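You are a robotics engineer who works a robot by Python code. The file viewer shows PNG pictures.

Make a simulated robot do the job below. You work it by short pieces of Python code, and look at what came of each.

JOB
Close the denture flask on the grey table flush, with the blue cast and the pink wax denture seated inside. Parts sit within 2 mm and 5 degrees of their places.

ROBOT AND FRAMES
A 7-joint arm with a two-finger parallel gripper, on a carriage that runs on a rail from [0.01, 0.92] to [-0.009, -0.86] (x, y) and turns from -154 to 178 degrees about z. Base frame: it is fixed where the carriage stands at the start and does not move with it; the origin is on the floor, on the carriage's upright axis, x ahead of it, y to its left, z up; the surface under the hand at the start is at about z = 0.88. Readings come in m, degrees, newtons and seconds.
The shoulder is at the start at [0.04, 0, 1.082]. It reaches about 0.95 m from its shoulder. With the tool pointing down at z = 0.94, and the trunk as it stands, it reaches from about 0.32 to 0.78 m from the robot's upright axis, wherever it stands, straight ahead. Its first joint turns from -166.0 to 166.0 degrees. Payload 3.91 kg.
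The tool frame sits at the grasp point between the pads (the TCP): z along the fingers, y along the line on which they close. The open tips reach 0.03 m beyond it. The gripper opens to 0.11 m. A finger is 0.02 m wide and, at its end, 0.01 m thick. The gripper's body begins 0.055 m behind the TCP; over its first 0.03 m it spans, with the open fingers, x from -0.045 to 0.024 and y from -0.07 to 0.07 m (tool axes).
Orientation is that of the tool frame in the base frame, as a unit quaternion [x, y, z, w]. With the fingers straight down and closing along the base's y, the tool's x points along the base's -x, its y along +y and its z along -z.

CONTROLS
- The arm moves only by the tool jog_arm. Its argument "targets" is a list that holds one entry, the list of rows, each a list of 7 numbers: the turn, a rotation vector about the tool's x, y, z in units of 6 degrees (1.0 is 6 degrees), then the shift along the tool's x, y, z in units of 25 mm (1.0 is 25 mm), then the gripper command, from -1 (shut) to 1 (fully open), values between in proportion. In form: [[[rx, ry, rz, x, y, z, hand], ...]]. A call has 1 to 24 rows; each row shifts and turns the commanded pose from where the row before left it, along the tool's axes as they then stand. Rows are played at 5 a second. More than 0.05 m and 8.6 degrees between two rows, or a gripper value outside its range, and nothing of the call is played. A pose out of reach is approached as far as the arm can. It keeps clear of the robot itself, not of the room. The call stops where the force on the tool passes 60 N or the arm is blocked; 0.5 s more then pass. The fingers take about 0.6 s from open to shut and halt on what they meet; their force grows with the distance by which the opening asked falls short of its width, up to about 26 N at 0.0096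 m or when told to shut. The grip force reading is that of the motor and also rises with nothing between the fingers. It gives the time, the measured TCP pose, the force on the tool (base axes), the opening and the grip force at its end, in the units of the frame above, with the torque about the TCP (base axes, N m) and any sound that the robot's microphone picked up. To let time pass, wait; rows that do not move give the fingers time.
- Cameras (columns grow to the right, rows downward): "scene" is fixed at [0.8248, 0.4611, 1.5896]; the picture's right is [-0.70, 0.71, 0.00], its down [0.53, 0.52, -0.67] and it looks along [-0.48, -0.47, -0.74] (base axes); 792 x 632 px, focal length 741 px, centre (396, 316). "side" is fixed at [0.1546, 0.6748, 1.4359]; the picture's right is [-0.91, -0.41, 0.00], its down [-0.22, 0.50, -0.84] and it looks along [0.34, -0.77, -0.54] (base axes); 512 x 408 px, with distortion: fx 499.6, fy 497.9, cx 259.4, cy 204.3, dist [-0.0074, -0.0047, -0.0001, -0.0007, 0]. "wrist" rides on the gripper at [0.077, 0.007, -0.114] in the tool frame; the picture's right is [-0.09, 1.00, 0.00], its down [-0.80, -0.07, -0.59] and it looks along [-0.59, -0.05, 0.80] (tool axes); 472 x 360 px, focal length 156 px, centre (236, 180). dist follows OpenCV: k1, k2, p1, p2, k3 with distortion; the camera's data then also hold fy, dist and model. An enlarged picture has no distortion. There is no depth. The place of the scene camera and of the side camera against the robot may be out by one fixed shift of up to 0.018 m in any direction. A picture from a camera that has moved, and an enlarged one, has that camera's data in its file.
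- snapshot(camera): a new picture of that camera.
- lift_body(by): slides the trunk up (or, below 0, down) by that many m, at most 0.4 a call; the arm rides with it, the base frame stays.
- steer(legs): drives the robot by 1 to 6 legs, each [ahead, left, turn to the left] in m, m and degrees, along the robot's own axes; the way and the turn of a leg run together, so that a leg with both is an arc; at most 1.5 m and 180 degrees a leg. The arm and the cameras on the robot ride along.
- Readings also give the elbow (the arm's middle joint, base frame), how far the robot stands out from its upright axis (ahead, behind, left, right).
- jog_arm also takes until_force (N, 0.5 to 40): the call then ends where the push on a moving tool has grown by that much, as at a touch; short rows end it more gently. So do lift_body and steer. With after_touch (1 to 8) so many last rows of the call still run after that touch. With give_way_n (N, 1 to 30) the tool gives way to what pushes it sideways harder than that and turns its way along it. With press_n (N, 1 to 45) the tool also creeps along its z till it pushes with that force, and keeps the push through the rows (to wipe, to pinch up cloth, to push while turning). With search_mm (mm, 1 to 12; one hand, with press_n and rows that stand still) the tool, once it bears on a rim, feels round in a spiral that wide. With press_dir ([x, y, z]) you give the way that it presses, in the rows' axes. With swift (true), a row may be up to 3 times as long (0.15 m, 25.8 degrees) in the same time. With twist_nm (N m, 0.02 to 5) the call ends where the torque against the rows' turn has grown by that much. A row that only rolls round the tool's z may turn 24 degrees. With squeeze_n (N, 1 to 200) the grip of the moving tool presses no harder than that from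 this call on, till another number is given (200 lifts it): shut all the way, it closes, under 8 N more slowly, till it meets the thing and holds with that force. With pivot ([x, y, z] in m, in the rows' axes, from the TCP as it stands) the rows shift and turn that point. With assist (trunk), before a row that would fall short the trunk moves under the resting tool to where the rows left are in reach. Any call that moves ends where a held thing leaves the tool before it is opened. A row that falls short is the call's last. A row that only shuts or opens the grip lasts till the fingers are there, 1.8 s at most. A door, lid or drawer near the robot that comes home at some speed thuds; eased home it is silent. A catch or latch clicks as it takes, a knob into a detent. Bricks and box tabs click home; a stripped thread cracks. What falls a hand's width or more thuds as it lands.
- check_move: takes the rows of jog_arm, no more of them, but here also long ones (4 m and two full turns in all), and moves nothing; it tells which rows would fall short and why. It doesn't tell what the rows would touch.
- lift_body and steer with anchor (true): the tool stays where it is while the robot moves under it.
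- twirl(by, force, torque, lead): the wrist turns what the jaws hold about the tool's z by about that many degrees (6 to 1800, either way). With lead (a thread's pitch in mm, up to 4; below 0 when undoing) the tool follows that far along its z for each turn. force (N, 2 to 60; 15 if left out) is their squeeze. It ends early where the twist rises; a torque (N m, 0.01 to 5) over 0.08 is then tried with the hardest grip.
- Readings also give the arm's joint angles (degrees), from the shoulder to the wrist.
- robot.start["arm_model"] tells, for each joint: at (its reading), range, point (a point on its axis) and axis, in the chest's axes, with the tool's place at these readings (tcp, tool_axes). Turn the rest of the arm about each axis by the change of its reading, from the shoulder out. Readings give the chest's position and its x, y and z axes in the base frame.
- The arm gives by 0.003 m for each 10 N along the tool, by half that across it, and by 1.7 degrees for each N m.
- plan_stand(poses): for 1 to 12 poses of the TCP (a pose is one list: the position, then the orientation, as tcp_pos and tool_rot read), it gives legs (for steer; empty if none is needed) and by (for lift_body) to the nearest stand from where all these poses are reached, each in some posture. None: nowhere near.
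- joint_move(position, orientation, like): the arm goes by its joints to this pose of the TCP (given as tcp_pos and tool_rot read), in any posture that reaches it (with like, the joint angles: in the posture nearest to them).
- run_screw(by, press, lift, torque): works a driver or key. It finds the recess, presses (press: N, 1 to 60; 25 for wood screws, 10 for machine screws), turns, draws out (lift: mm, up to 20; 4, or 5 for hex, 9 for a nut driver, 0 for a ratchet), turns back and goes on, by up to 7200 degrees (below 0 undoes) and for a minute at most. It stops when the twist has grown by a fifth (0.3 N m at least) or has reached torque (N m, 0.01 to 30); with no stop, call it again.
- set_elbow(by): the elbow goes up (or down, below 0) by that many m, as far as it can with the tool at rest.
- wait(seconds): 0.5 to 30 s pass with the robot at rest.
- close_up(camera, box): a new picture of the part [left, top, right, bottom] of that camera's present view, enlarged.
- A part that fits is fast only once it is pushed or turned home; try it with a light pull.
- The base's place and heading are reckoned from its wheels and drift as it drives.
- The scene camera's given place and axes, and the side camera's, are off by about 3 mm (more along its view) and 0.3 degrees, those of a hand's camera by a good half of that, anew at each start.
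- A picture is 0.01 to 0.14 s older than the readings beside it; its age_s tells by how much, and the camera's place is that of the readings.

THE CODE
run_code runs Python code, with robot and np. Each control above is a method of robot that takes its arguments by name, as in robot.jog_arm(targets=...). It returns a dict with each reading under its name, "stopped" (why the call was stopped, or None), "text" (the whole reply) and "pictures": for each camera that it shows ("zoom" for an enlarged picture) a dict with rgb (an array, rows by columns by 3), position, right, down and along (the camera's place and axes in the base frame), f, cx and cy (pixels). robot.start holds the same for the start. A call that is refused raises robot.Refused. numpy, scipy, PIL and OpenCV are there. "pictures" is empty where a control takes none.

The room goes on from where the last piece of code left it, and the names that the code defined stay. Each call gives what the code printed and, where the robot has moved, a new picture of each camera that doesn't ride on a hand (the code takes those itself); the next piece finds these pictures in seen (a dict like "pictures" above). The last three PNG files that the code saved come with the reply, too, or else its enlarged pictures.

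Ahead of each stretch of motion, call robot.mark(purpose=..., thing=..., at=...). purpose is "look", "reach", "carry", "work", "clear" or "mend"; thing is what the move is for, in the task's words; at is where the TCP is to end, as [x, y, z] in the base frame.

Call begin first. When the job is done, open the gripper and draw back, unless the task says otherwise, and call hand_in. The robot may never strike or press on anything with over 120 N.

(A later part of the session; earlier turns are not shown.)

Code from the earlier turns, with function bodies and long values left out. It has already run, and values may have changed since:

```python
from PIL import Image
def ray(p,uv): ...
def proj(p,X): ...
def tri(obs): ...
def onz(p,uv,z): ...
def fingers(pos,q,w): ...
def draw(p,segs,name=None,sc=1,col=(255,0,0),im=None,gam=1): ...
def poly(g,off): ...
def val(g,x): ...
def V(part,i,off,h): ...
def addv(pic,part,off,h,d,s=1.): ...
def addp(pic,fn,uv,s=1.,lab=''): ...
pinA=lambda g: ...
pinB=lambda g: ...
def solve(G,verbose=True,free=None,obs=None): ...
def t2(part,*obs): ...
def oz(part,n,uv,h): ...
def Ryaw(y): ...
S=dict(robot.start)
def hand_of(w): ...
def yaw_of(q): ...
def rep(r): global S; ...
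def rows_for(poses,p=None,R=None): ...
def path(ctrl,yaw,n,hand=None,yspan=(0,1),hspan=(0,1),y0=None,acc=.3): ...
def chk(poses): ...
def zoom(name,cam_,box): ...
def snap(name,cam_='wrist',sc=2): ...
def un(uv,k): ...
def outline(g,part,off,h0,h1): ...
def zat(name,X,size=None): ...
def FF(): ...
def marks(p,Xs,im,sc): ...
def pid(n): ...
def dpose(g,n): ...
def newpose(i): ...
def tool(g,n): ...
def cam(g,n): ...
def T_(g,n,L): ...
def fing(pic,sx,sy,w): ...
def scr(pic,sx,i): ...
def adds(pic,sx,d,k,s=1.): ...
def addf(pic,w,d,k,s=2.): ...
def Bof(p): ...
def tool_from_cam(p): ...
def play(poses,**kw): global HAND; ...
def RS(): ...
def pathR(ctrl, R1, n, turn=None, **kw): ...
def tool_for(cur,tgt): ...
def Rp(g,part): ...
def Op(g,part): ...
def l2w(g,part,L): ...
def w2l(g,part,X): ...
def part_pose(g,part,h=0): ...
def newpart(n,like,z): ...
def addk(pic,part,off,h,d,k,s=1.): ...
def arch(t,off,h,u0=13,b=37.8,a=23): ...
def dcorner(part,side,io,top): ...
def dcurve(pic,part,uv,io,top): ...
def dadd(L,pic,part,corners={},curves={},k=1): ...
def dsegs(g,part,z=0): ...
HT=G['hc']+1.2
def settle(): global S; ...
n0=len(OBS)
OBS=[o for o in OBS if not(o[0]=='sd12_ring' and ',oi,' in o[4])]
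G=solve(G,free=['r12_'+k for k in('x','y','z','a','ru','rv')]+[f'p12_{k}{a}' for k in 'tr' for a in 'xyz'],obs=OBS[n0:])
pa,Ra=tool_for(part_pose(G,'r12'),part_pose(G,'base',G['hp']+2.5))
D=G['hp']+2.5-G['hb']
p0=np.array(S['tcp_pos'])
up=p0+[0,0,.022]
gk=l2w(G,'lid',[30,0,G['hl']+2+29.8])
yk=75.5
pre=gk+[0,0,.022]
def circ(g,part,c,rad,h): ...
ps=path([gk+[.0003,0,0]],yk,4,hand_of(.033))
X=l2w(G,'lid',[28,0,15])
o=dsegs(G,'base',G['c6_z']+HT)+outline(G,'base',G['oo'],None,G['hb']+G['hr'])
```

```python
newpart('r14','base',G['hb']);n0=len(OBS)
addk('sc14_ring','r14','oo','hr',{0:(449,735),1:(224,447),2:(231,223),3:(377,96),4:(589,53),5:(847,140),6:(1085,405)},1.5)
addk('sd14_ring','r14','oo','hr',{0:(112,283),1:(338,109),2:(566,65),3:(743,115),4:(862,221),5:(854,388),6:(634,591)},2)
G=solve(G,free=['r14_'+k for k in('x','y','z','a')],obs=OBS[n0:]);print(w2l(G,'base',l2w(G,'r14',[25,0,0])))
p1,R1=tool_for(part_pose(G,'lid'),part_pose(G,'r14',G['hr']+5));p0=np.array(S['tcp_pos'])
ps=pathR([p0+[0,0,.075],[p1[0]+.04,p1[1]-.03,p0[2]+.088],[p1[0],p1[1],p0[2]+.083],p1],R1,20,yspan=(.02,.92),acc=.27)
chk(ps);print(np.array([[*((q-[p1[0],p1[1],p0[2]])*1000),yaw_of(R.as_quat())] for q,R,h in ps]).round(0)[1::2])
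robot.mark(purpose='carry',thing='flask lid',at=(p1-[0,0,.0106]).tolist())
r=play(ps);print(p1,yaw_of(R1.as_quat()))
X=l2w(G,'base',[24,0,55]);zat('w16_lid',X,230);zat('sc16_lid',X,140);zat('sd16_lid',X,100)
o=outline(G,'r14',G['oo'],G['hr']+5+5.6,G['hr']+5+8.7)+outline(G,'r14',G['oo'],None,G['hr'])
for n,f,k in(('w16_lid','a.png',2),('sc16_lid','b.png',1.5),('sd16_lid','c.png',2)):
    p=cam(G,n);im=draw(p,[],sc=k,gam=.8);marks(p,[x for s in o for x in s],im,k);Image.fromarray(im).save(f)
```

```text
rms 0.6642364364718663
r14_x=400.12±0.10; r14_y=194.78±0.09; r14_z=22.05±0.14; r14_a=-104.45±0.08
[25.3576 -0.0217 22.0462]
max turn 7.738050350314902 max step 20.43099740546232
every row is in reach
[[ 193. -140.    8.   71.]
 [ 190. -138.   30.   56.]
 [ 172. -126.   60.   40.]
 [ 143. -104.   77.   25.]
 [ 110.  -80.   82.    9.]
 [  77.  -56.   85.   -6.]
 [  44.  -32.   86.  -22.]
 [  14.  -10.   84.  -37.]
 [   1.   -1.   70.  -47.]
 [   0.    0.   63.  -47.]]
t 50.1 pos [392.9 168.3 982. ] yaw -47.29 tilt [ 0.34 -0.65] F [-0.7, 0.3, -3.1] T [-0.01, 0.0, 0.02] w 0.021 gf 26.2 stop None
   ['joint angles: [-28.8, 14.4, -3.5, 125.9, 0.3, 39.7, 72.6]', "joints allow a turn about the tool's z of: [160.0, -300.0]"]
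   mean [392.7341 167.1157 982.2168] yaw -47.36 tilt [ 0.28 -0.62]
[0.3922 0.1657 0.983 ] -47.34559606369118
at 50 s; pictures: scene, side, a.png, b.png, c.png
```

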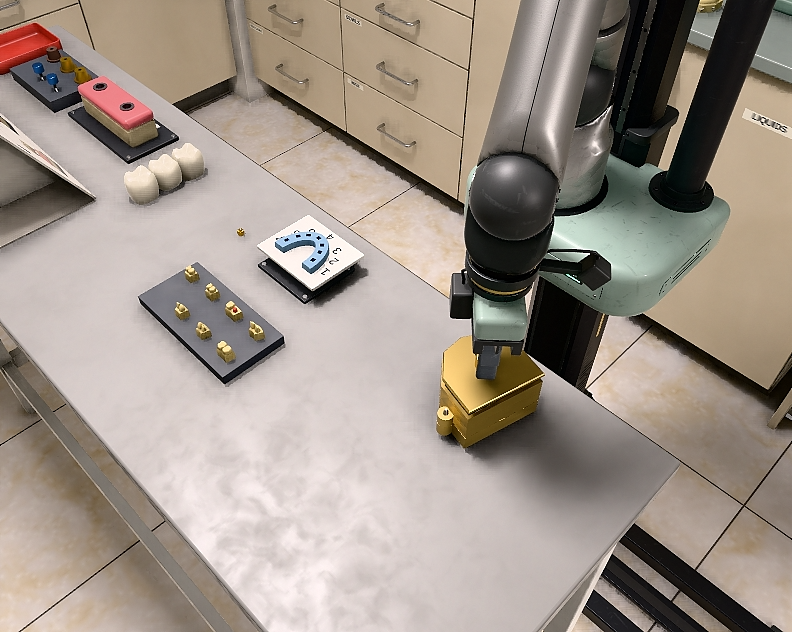

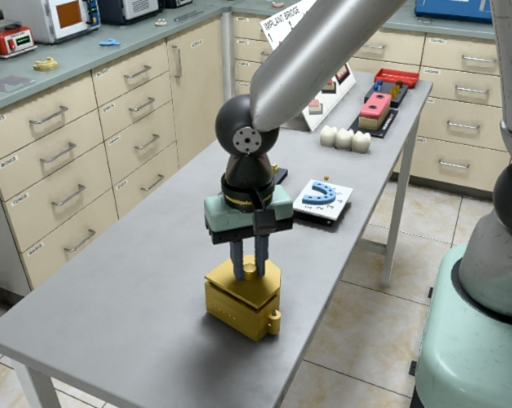

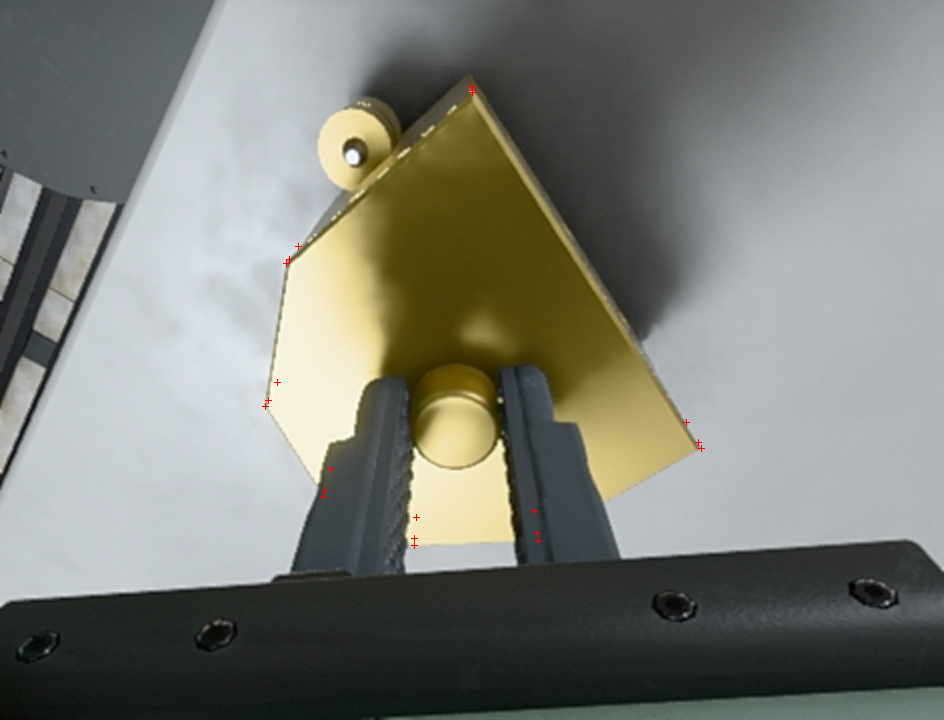

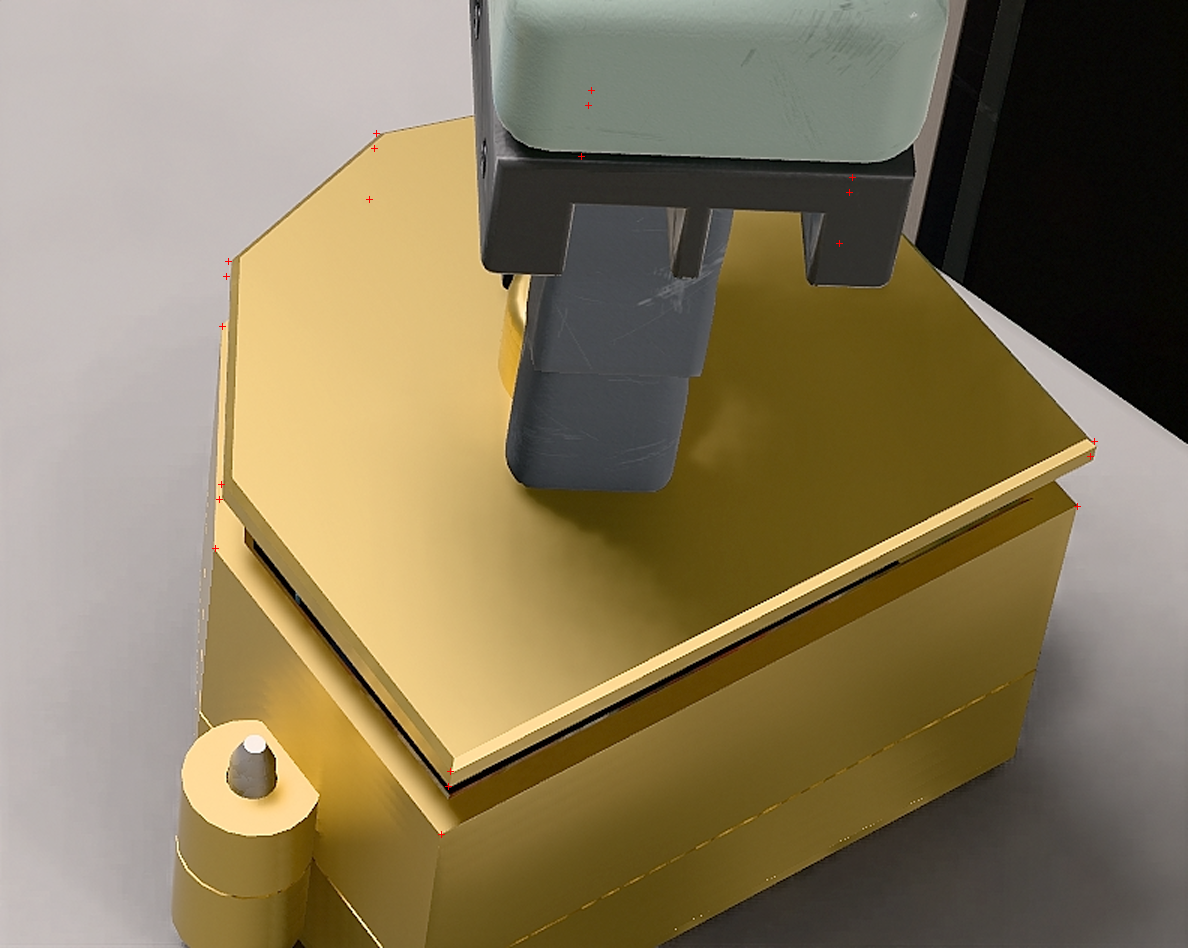

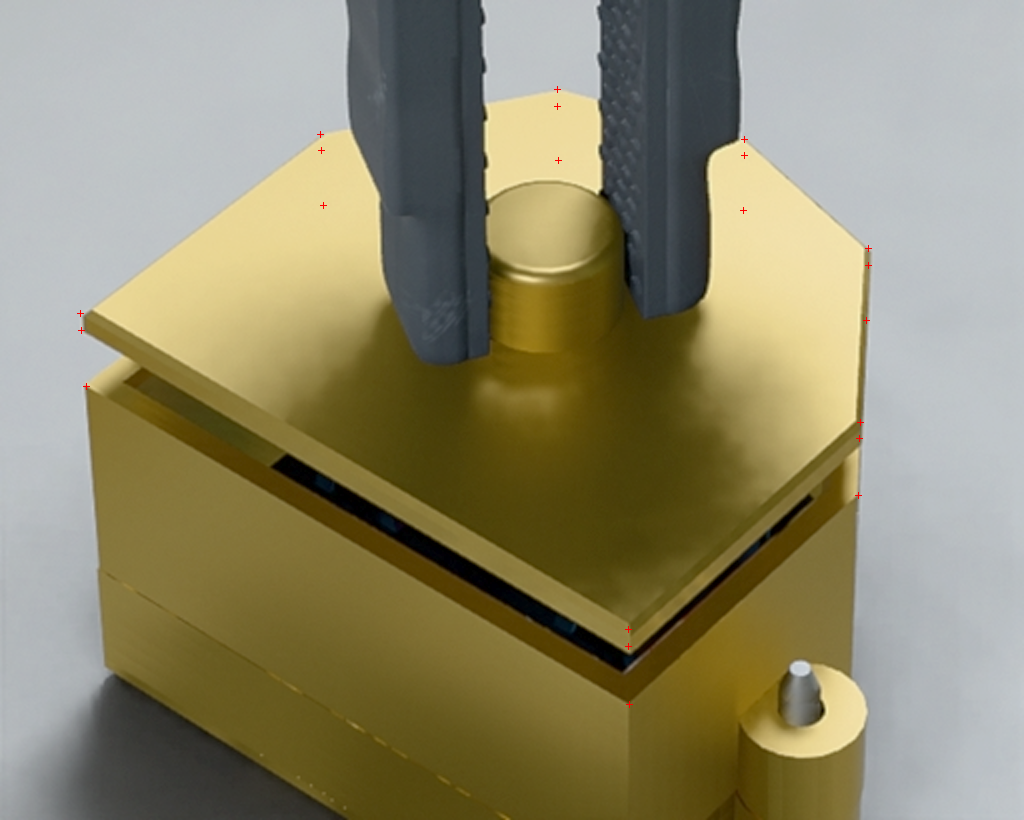

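```python
newpart('l16','r14',G['r14_z']+G['hr']+5);n0=len(OBS)
addk('sc16_lid','l16','ol','hl',{0:(454,759),1:(233,477),2:(239,259),3:(384,133),6:(1087,439)},1.5)
addk('sc16_lid','l16','oo',5.6,{0:(449,787),6:(1094,460),1:(222,499)},1.5)
addk('sd16_lid','l16','oo',5.6,{0:(84,334),6:(629,653),5:(860,443)},2)
addk('sd16_lid','l16','ol','hl',{0:(92,312),6:(629,624),5:(856,422),4:(864,249),2:(558,90),1:(325,134)},2)
G=solve(G,free=['l16_'+k for k in('x','y','z','a','ru','rv')],obs=OBS[n0:])
o=w2l(G,'r14',l2w(G,'l16',[27,0,0]));print(o,G['l16_a']-G['r14_a']);assert np.hypot(o[0]-27,o[1])<2
G['l16_ru']*=.7;G['l16_rv']*=.7
pa,Ra=tool_for(part_pose(G,'l16'),part_pose(G,'r14',G['hr']+1.5));print(pa)
D=7.1
ps=[(pa-[0,0,d/1000],Ra,-1.) for d in (0,2.5,5,D,D+1,D+2,D+3,D+4,D+5)]
robot.mark(purpose='carry',thing='flask lid',at=(pa-[0,0,D/1000]).tolist())
r=play(ps,until_force=9)
X=l2w(G,'base',[24,0,42]);zat('w17_lid',X,230);zat('sc17_lid',X,140);zat('sd17_lid',X,100)
o=outline(G,'r14',G['ol'],None,G['hr']+G['hl']-5.6)
for n,f,k in(('w17_lid','a.png',2),('sc17_lid','b.png',1.5),('sd17_lid','c.png',2)):
    p=cam(G,n);im=draw(p,[],sc=k,gam=.8);marks(p,[x for s in o for x in s],im,k);Image.fromarray(im).save(f)
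```

```text
rms 0.6317322259308141
l16_x=399.79±0.08; l16_y=194.97±0.09; l16_z=61.91±0.13; l16_a=-104.58±0.08; l16_ru=0.21±0.14; l16_rv=-0.28±0.15
[26.8952 -0.4206 40.0005] -0.1274963515299561
[0.3932 0.1667 0.9793]
t 52.3 pos [392.2 166.5 971.6] yaw -47.29 tilt [ 0.34 -0.65] F [0.0, 0.2, -3.0] T [-0.01, 0.02, 0.0] w 0.0215 gf 26.5 stop stopped in row 8: the force on the tool changed by as much as was asked; the commanded pose now lies on the row's line, as far along as the tool got
   ['joint angles: [-28.6, 15.7, -3.4, 126.2, 0.5, 38.1, 72.2]', "joints allow a turn about the tool's z of: [160.0, -300.0]", "stopped in row 8: the force on the tool changed by as much as was asked; the commanded pose now lies on the row's line, as far along as the tool got"]
   mean [392.9609 166.8671 972.3646] yaw -47.30 tilt [ 0.31 -0.6 ]
at 52 s; pictures: scene, side, a.png, b.png, c.png
```

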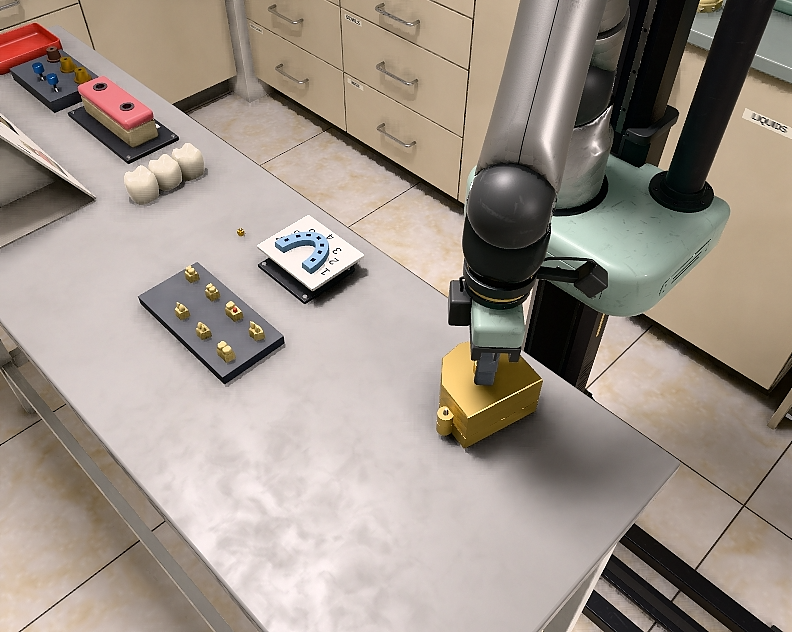

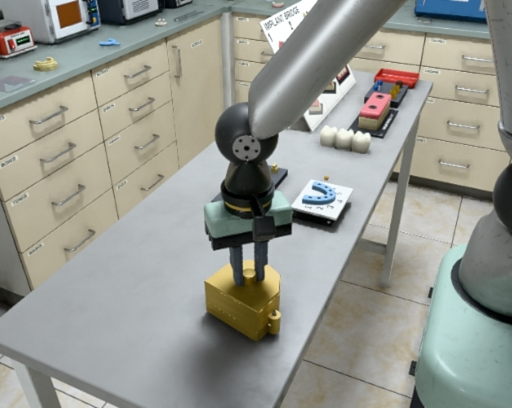

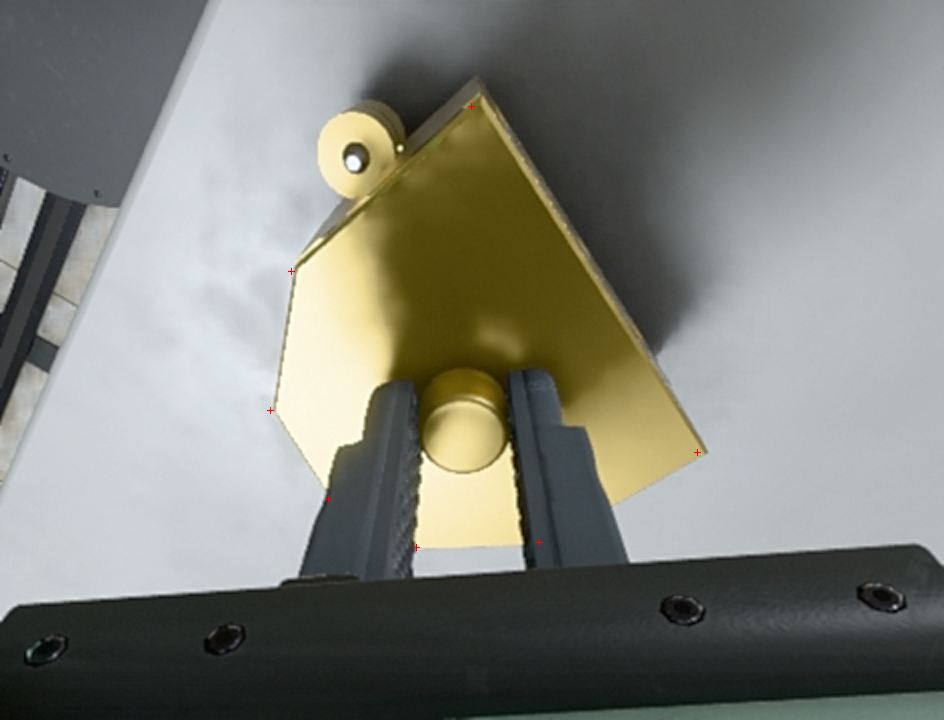

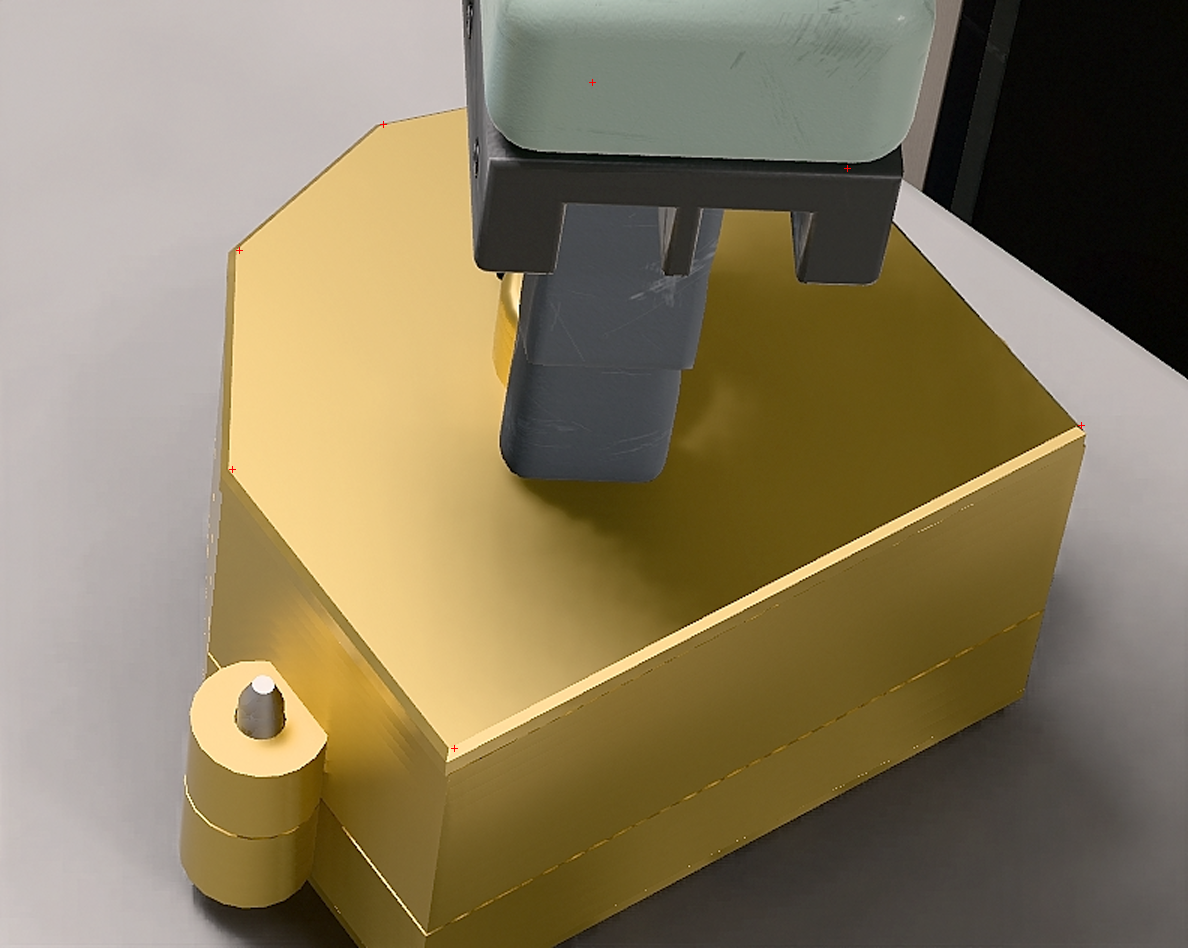

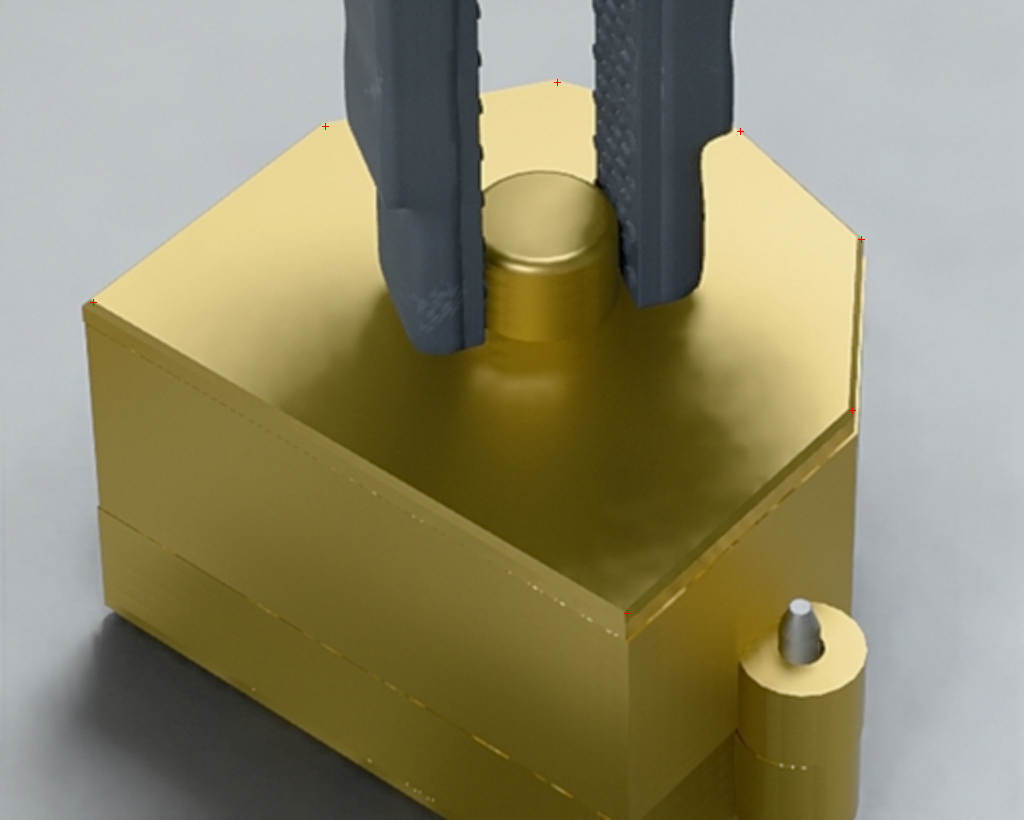

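```python
p0=np.array(S['tcp_pos']);up=p0+[0,0,.13]
robot.mark(purpose='clear',thing='flask lid',at=up.tolist())
h=hand_of(.04);HAND=h
r=play([(p0,RS(),h)]+pathR([up],RS(),7,hand=1.0))
X=l2w(G,'base',[24,0,38]);zat('w18_lid',X,110);zat('sc18_lid',X,145);zat('sd18_lid',X,106)
o=outline(G,'base',G['ol'],None,G['hb']+G['hr']+G['hl']-5.6)
for n,f,k in(('w18_lid','a.png',2),('sc18_lid','b.png',1.5),('sd18_lid','c.png',2)):
    p=cam(G,n);im=draw(p,[],sc=k,gam=.8);marks(p,[x for s in o for x in s]+[pinA(G),pinB(G)],im,k);Image.fromarray(im).save(f)
```

```text
t 54.5 pos [ 393.3  164.5 1102.3] yaw -47.13 tilt [ 0.42 -0.18] F [-0.3, -0.2, -0.5] T [0.02, -0.02, -0.05] w 0.1098 gf 0.1 stop None
   ['joint angles: [-28.2, 3.3, -3.2, 117.5, -0.1, 58.9, 72.3]', "joints allow a turn about the tool's z of: [100.0, -240.0]"]
   mean [ 393.5379  164.4328 1102.2114] yaw -47.18 tilt [ 0.39 -0.1 ]
at 55 s; pictures: scene, side, a.png, b.png, c.png
```

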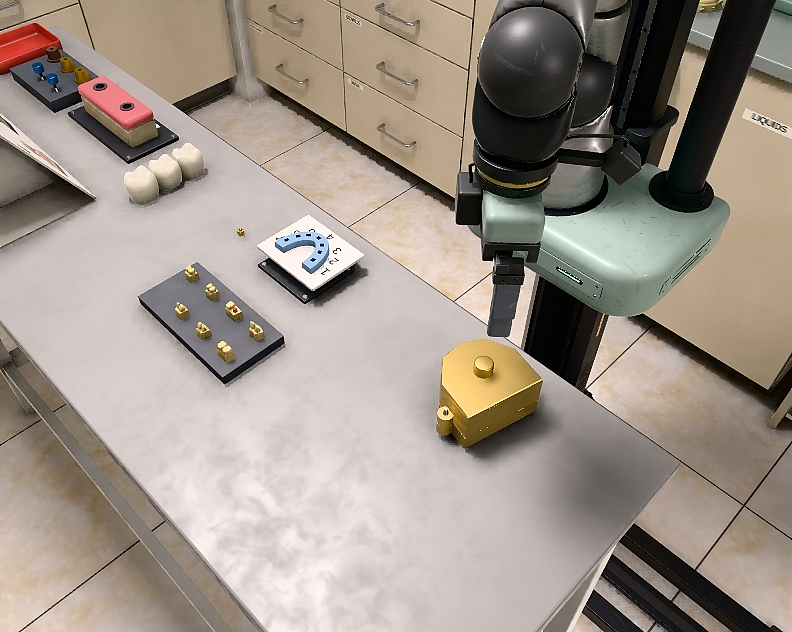

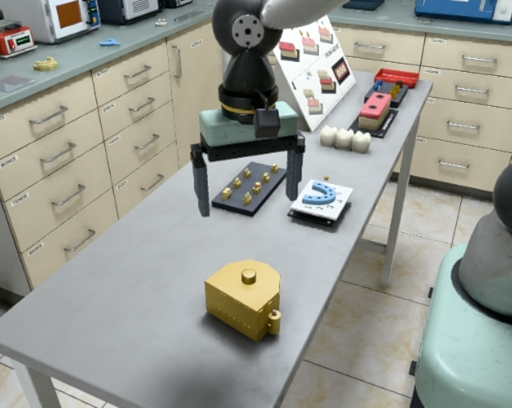

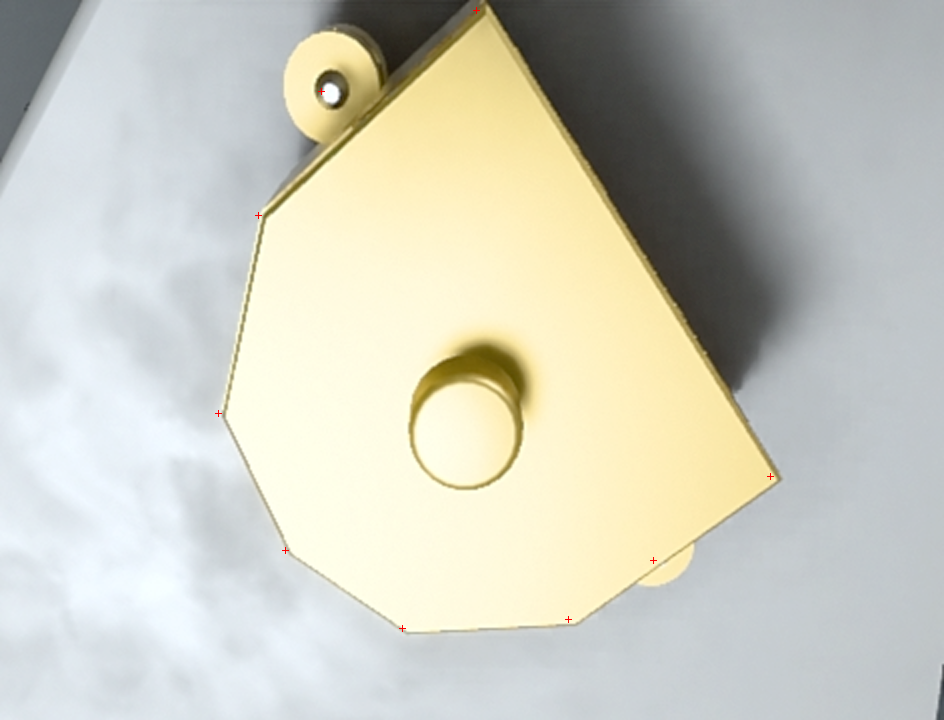

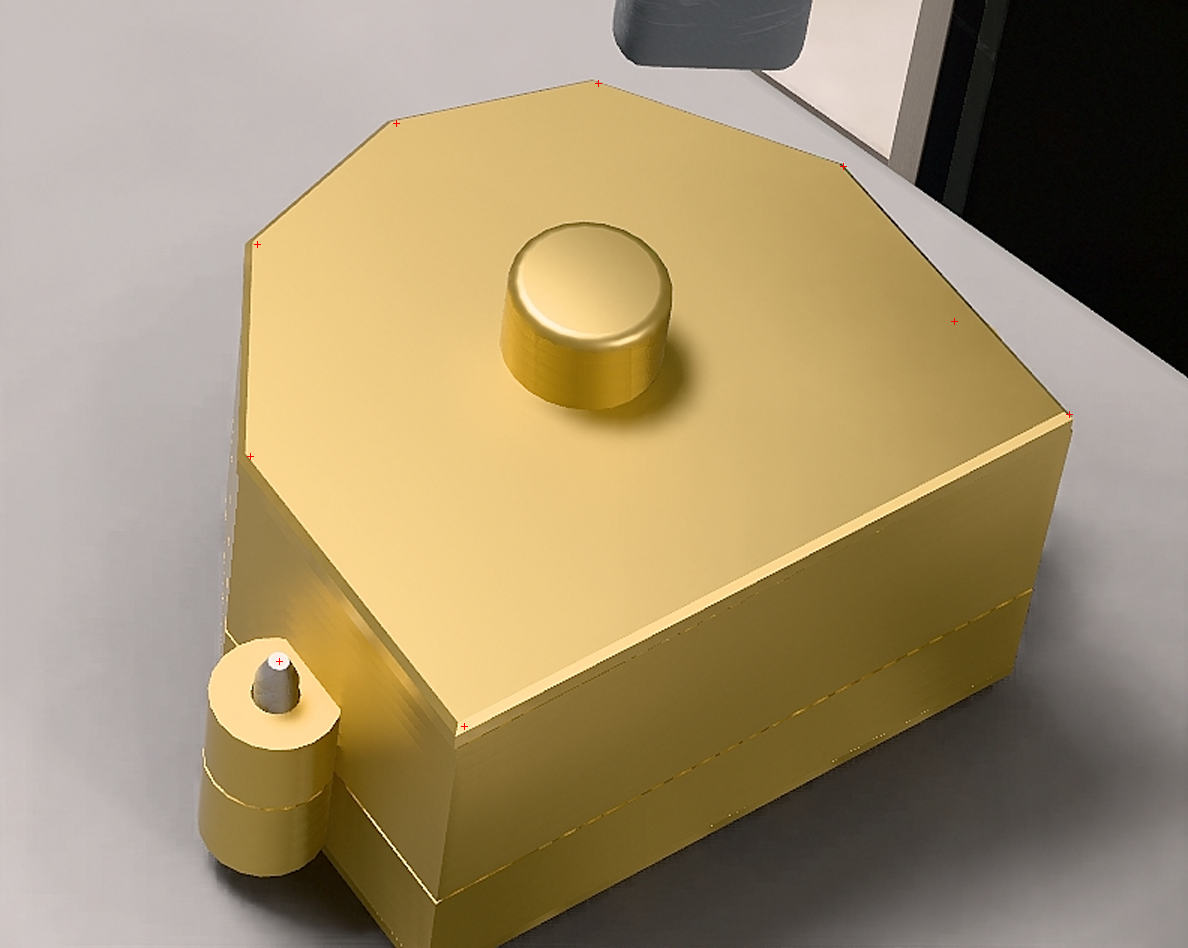

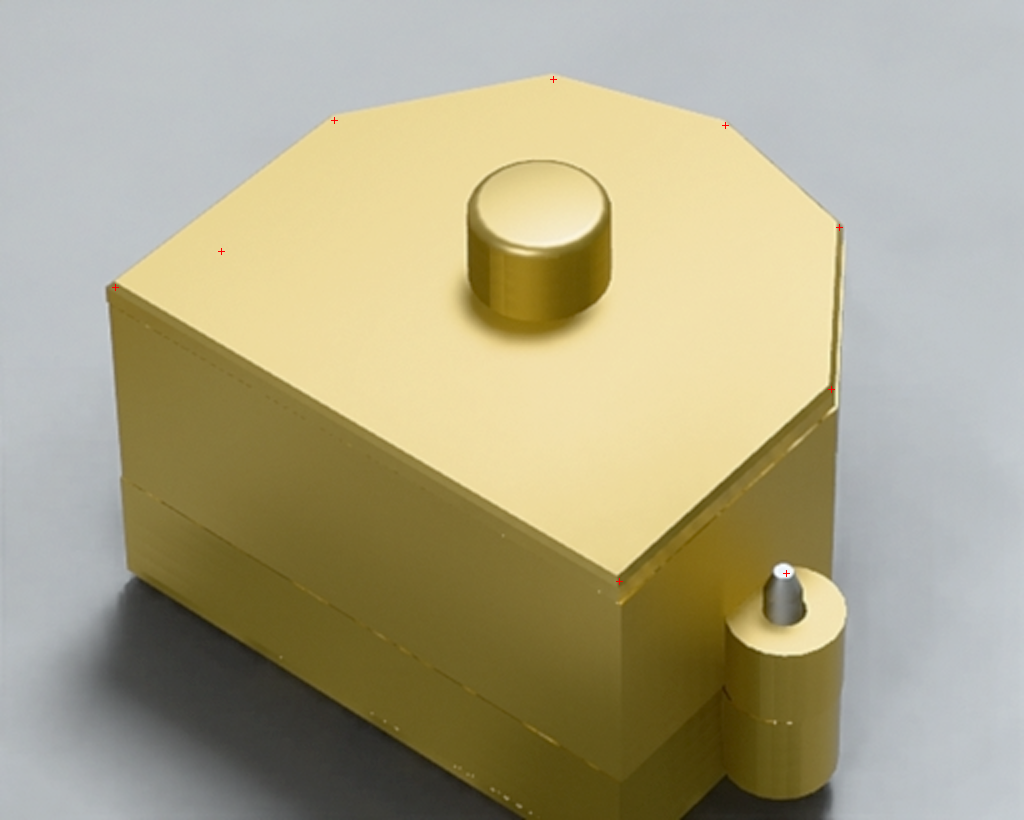

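Request:
hand_in()

```text
Handed in.
```

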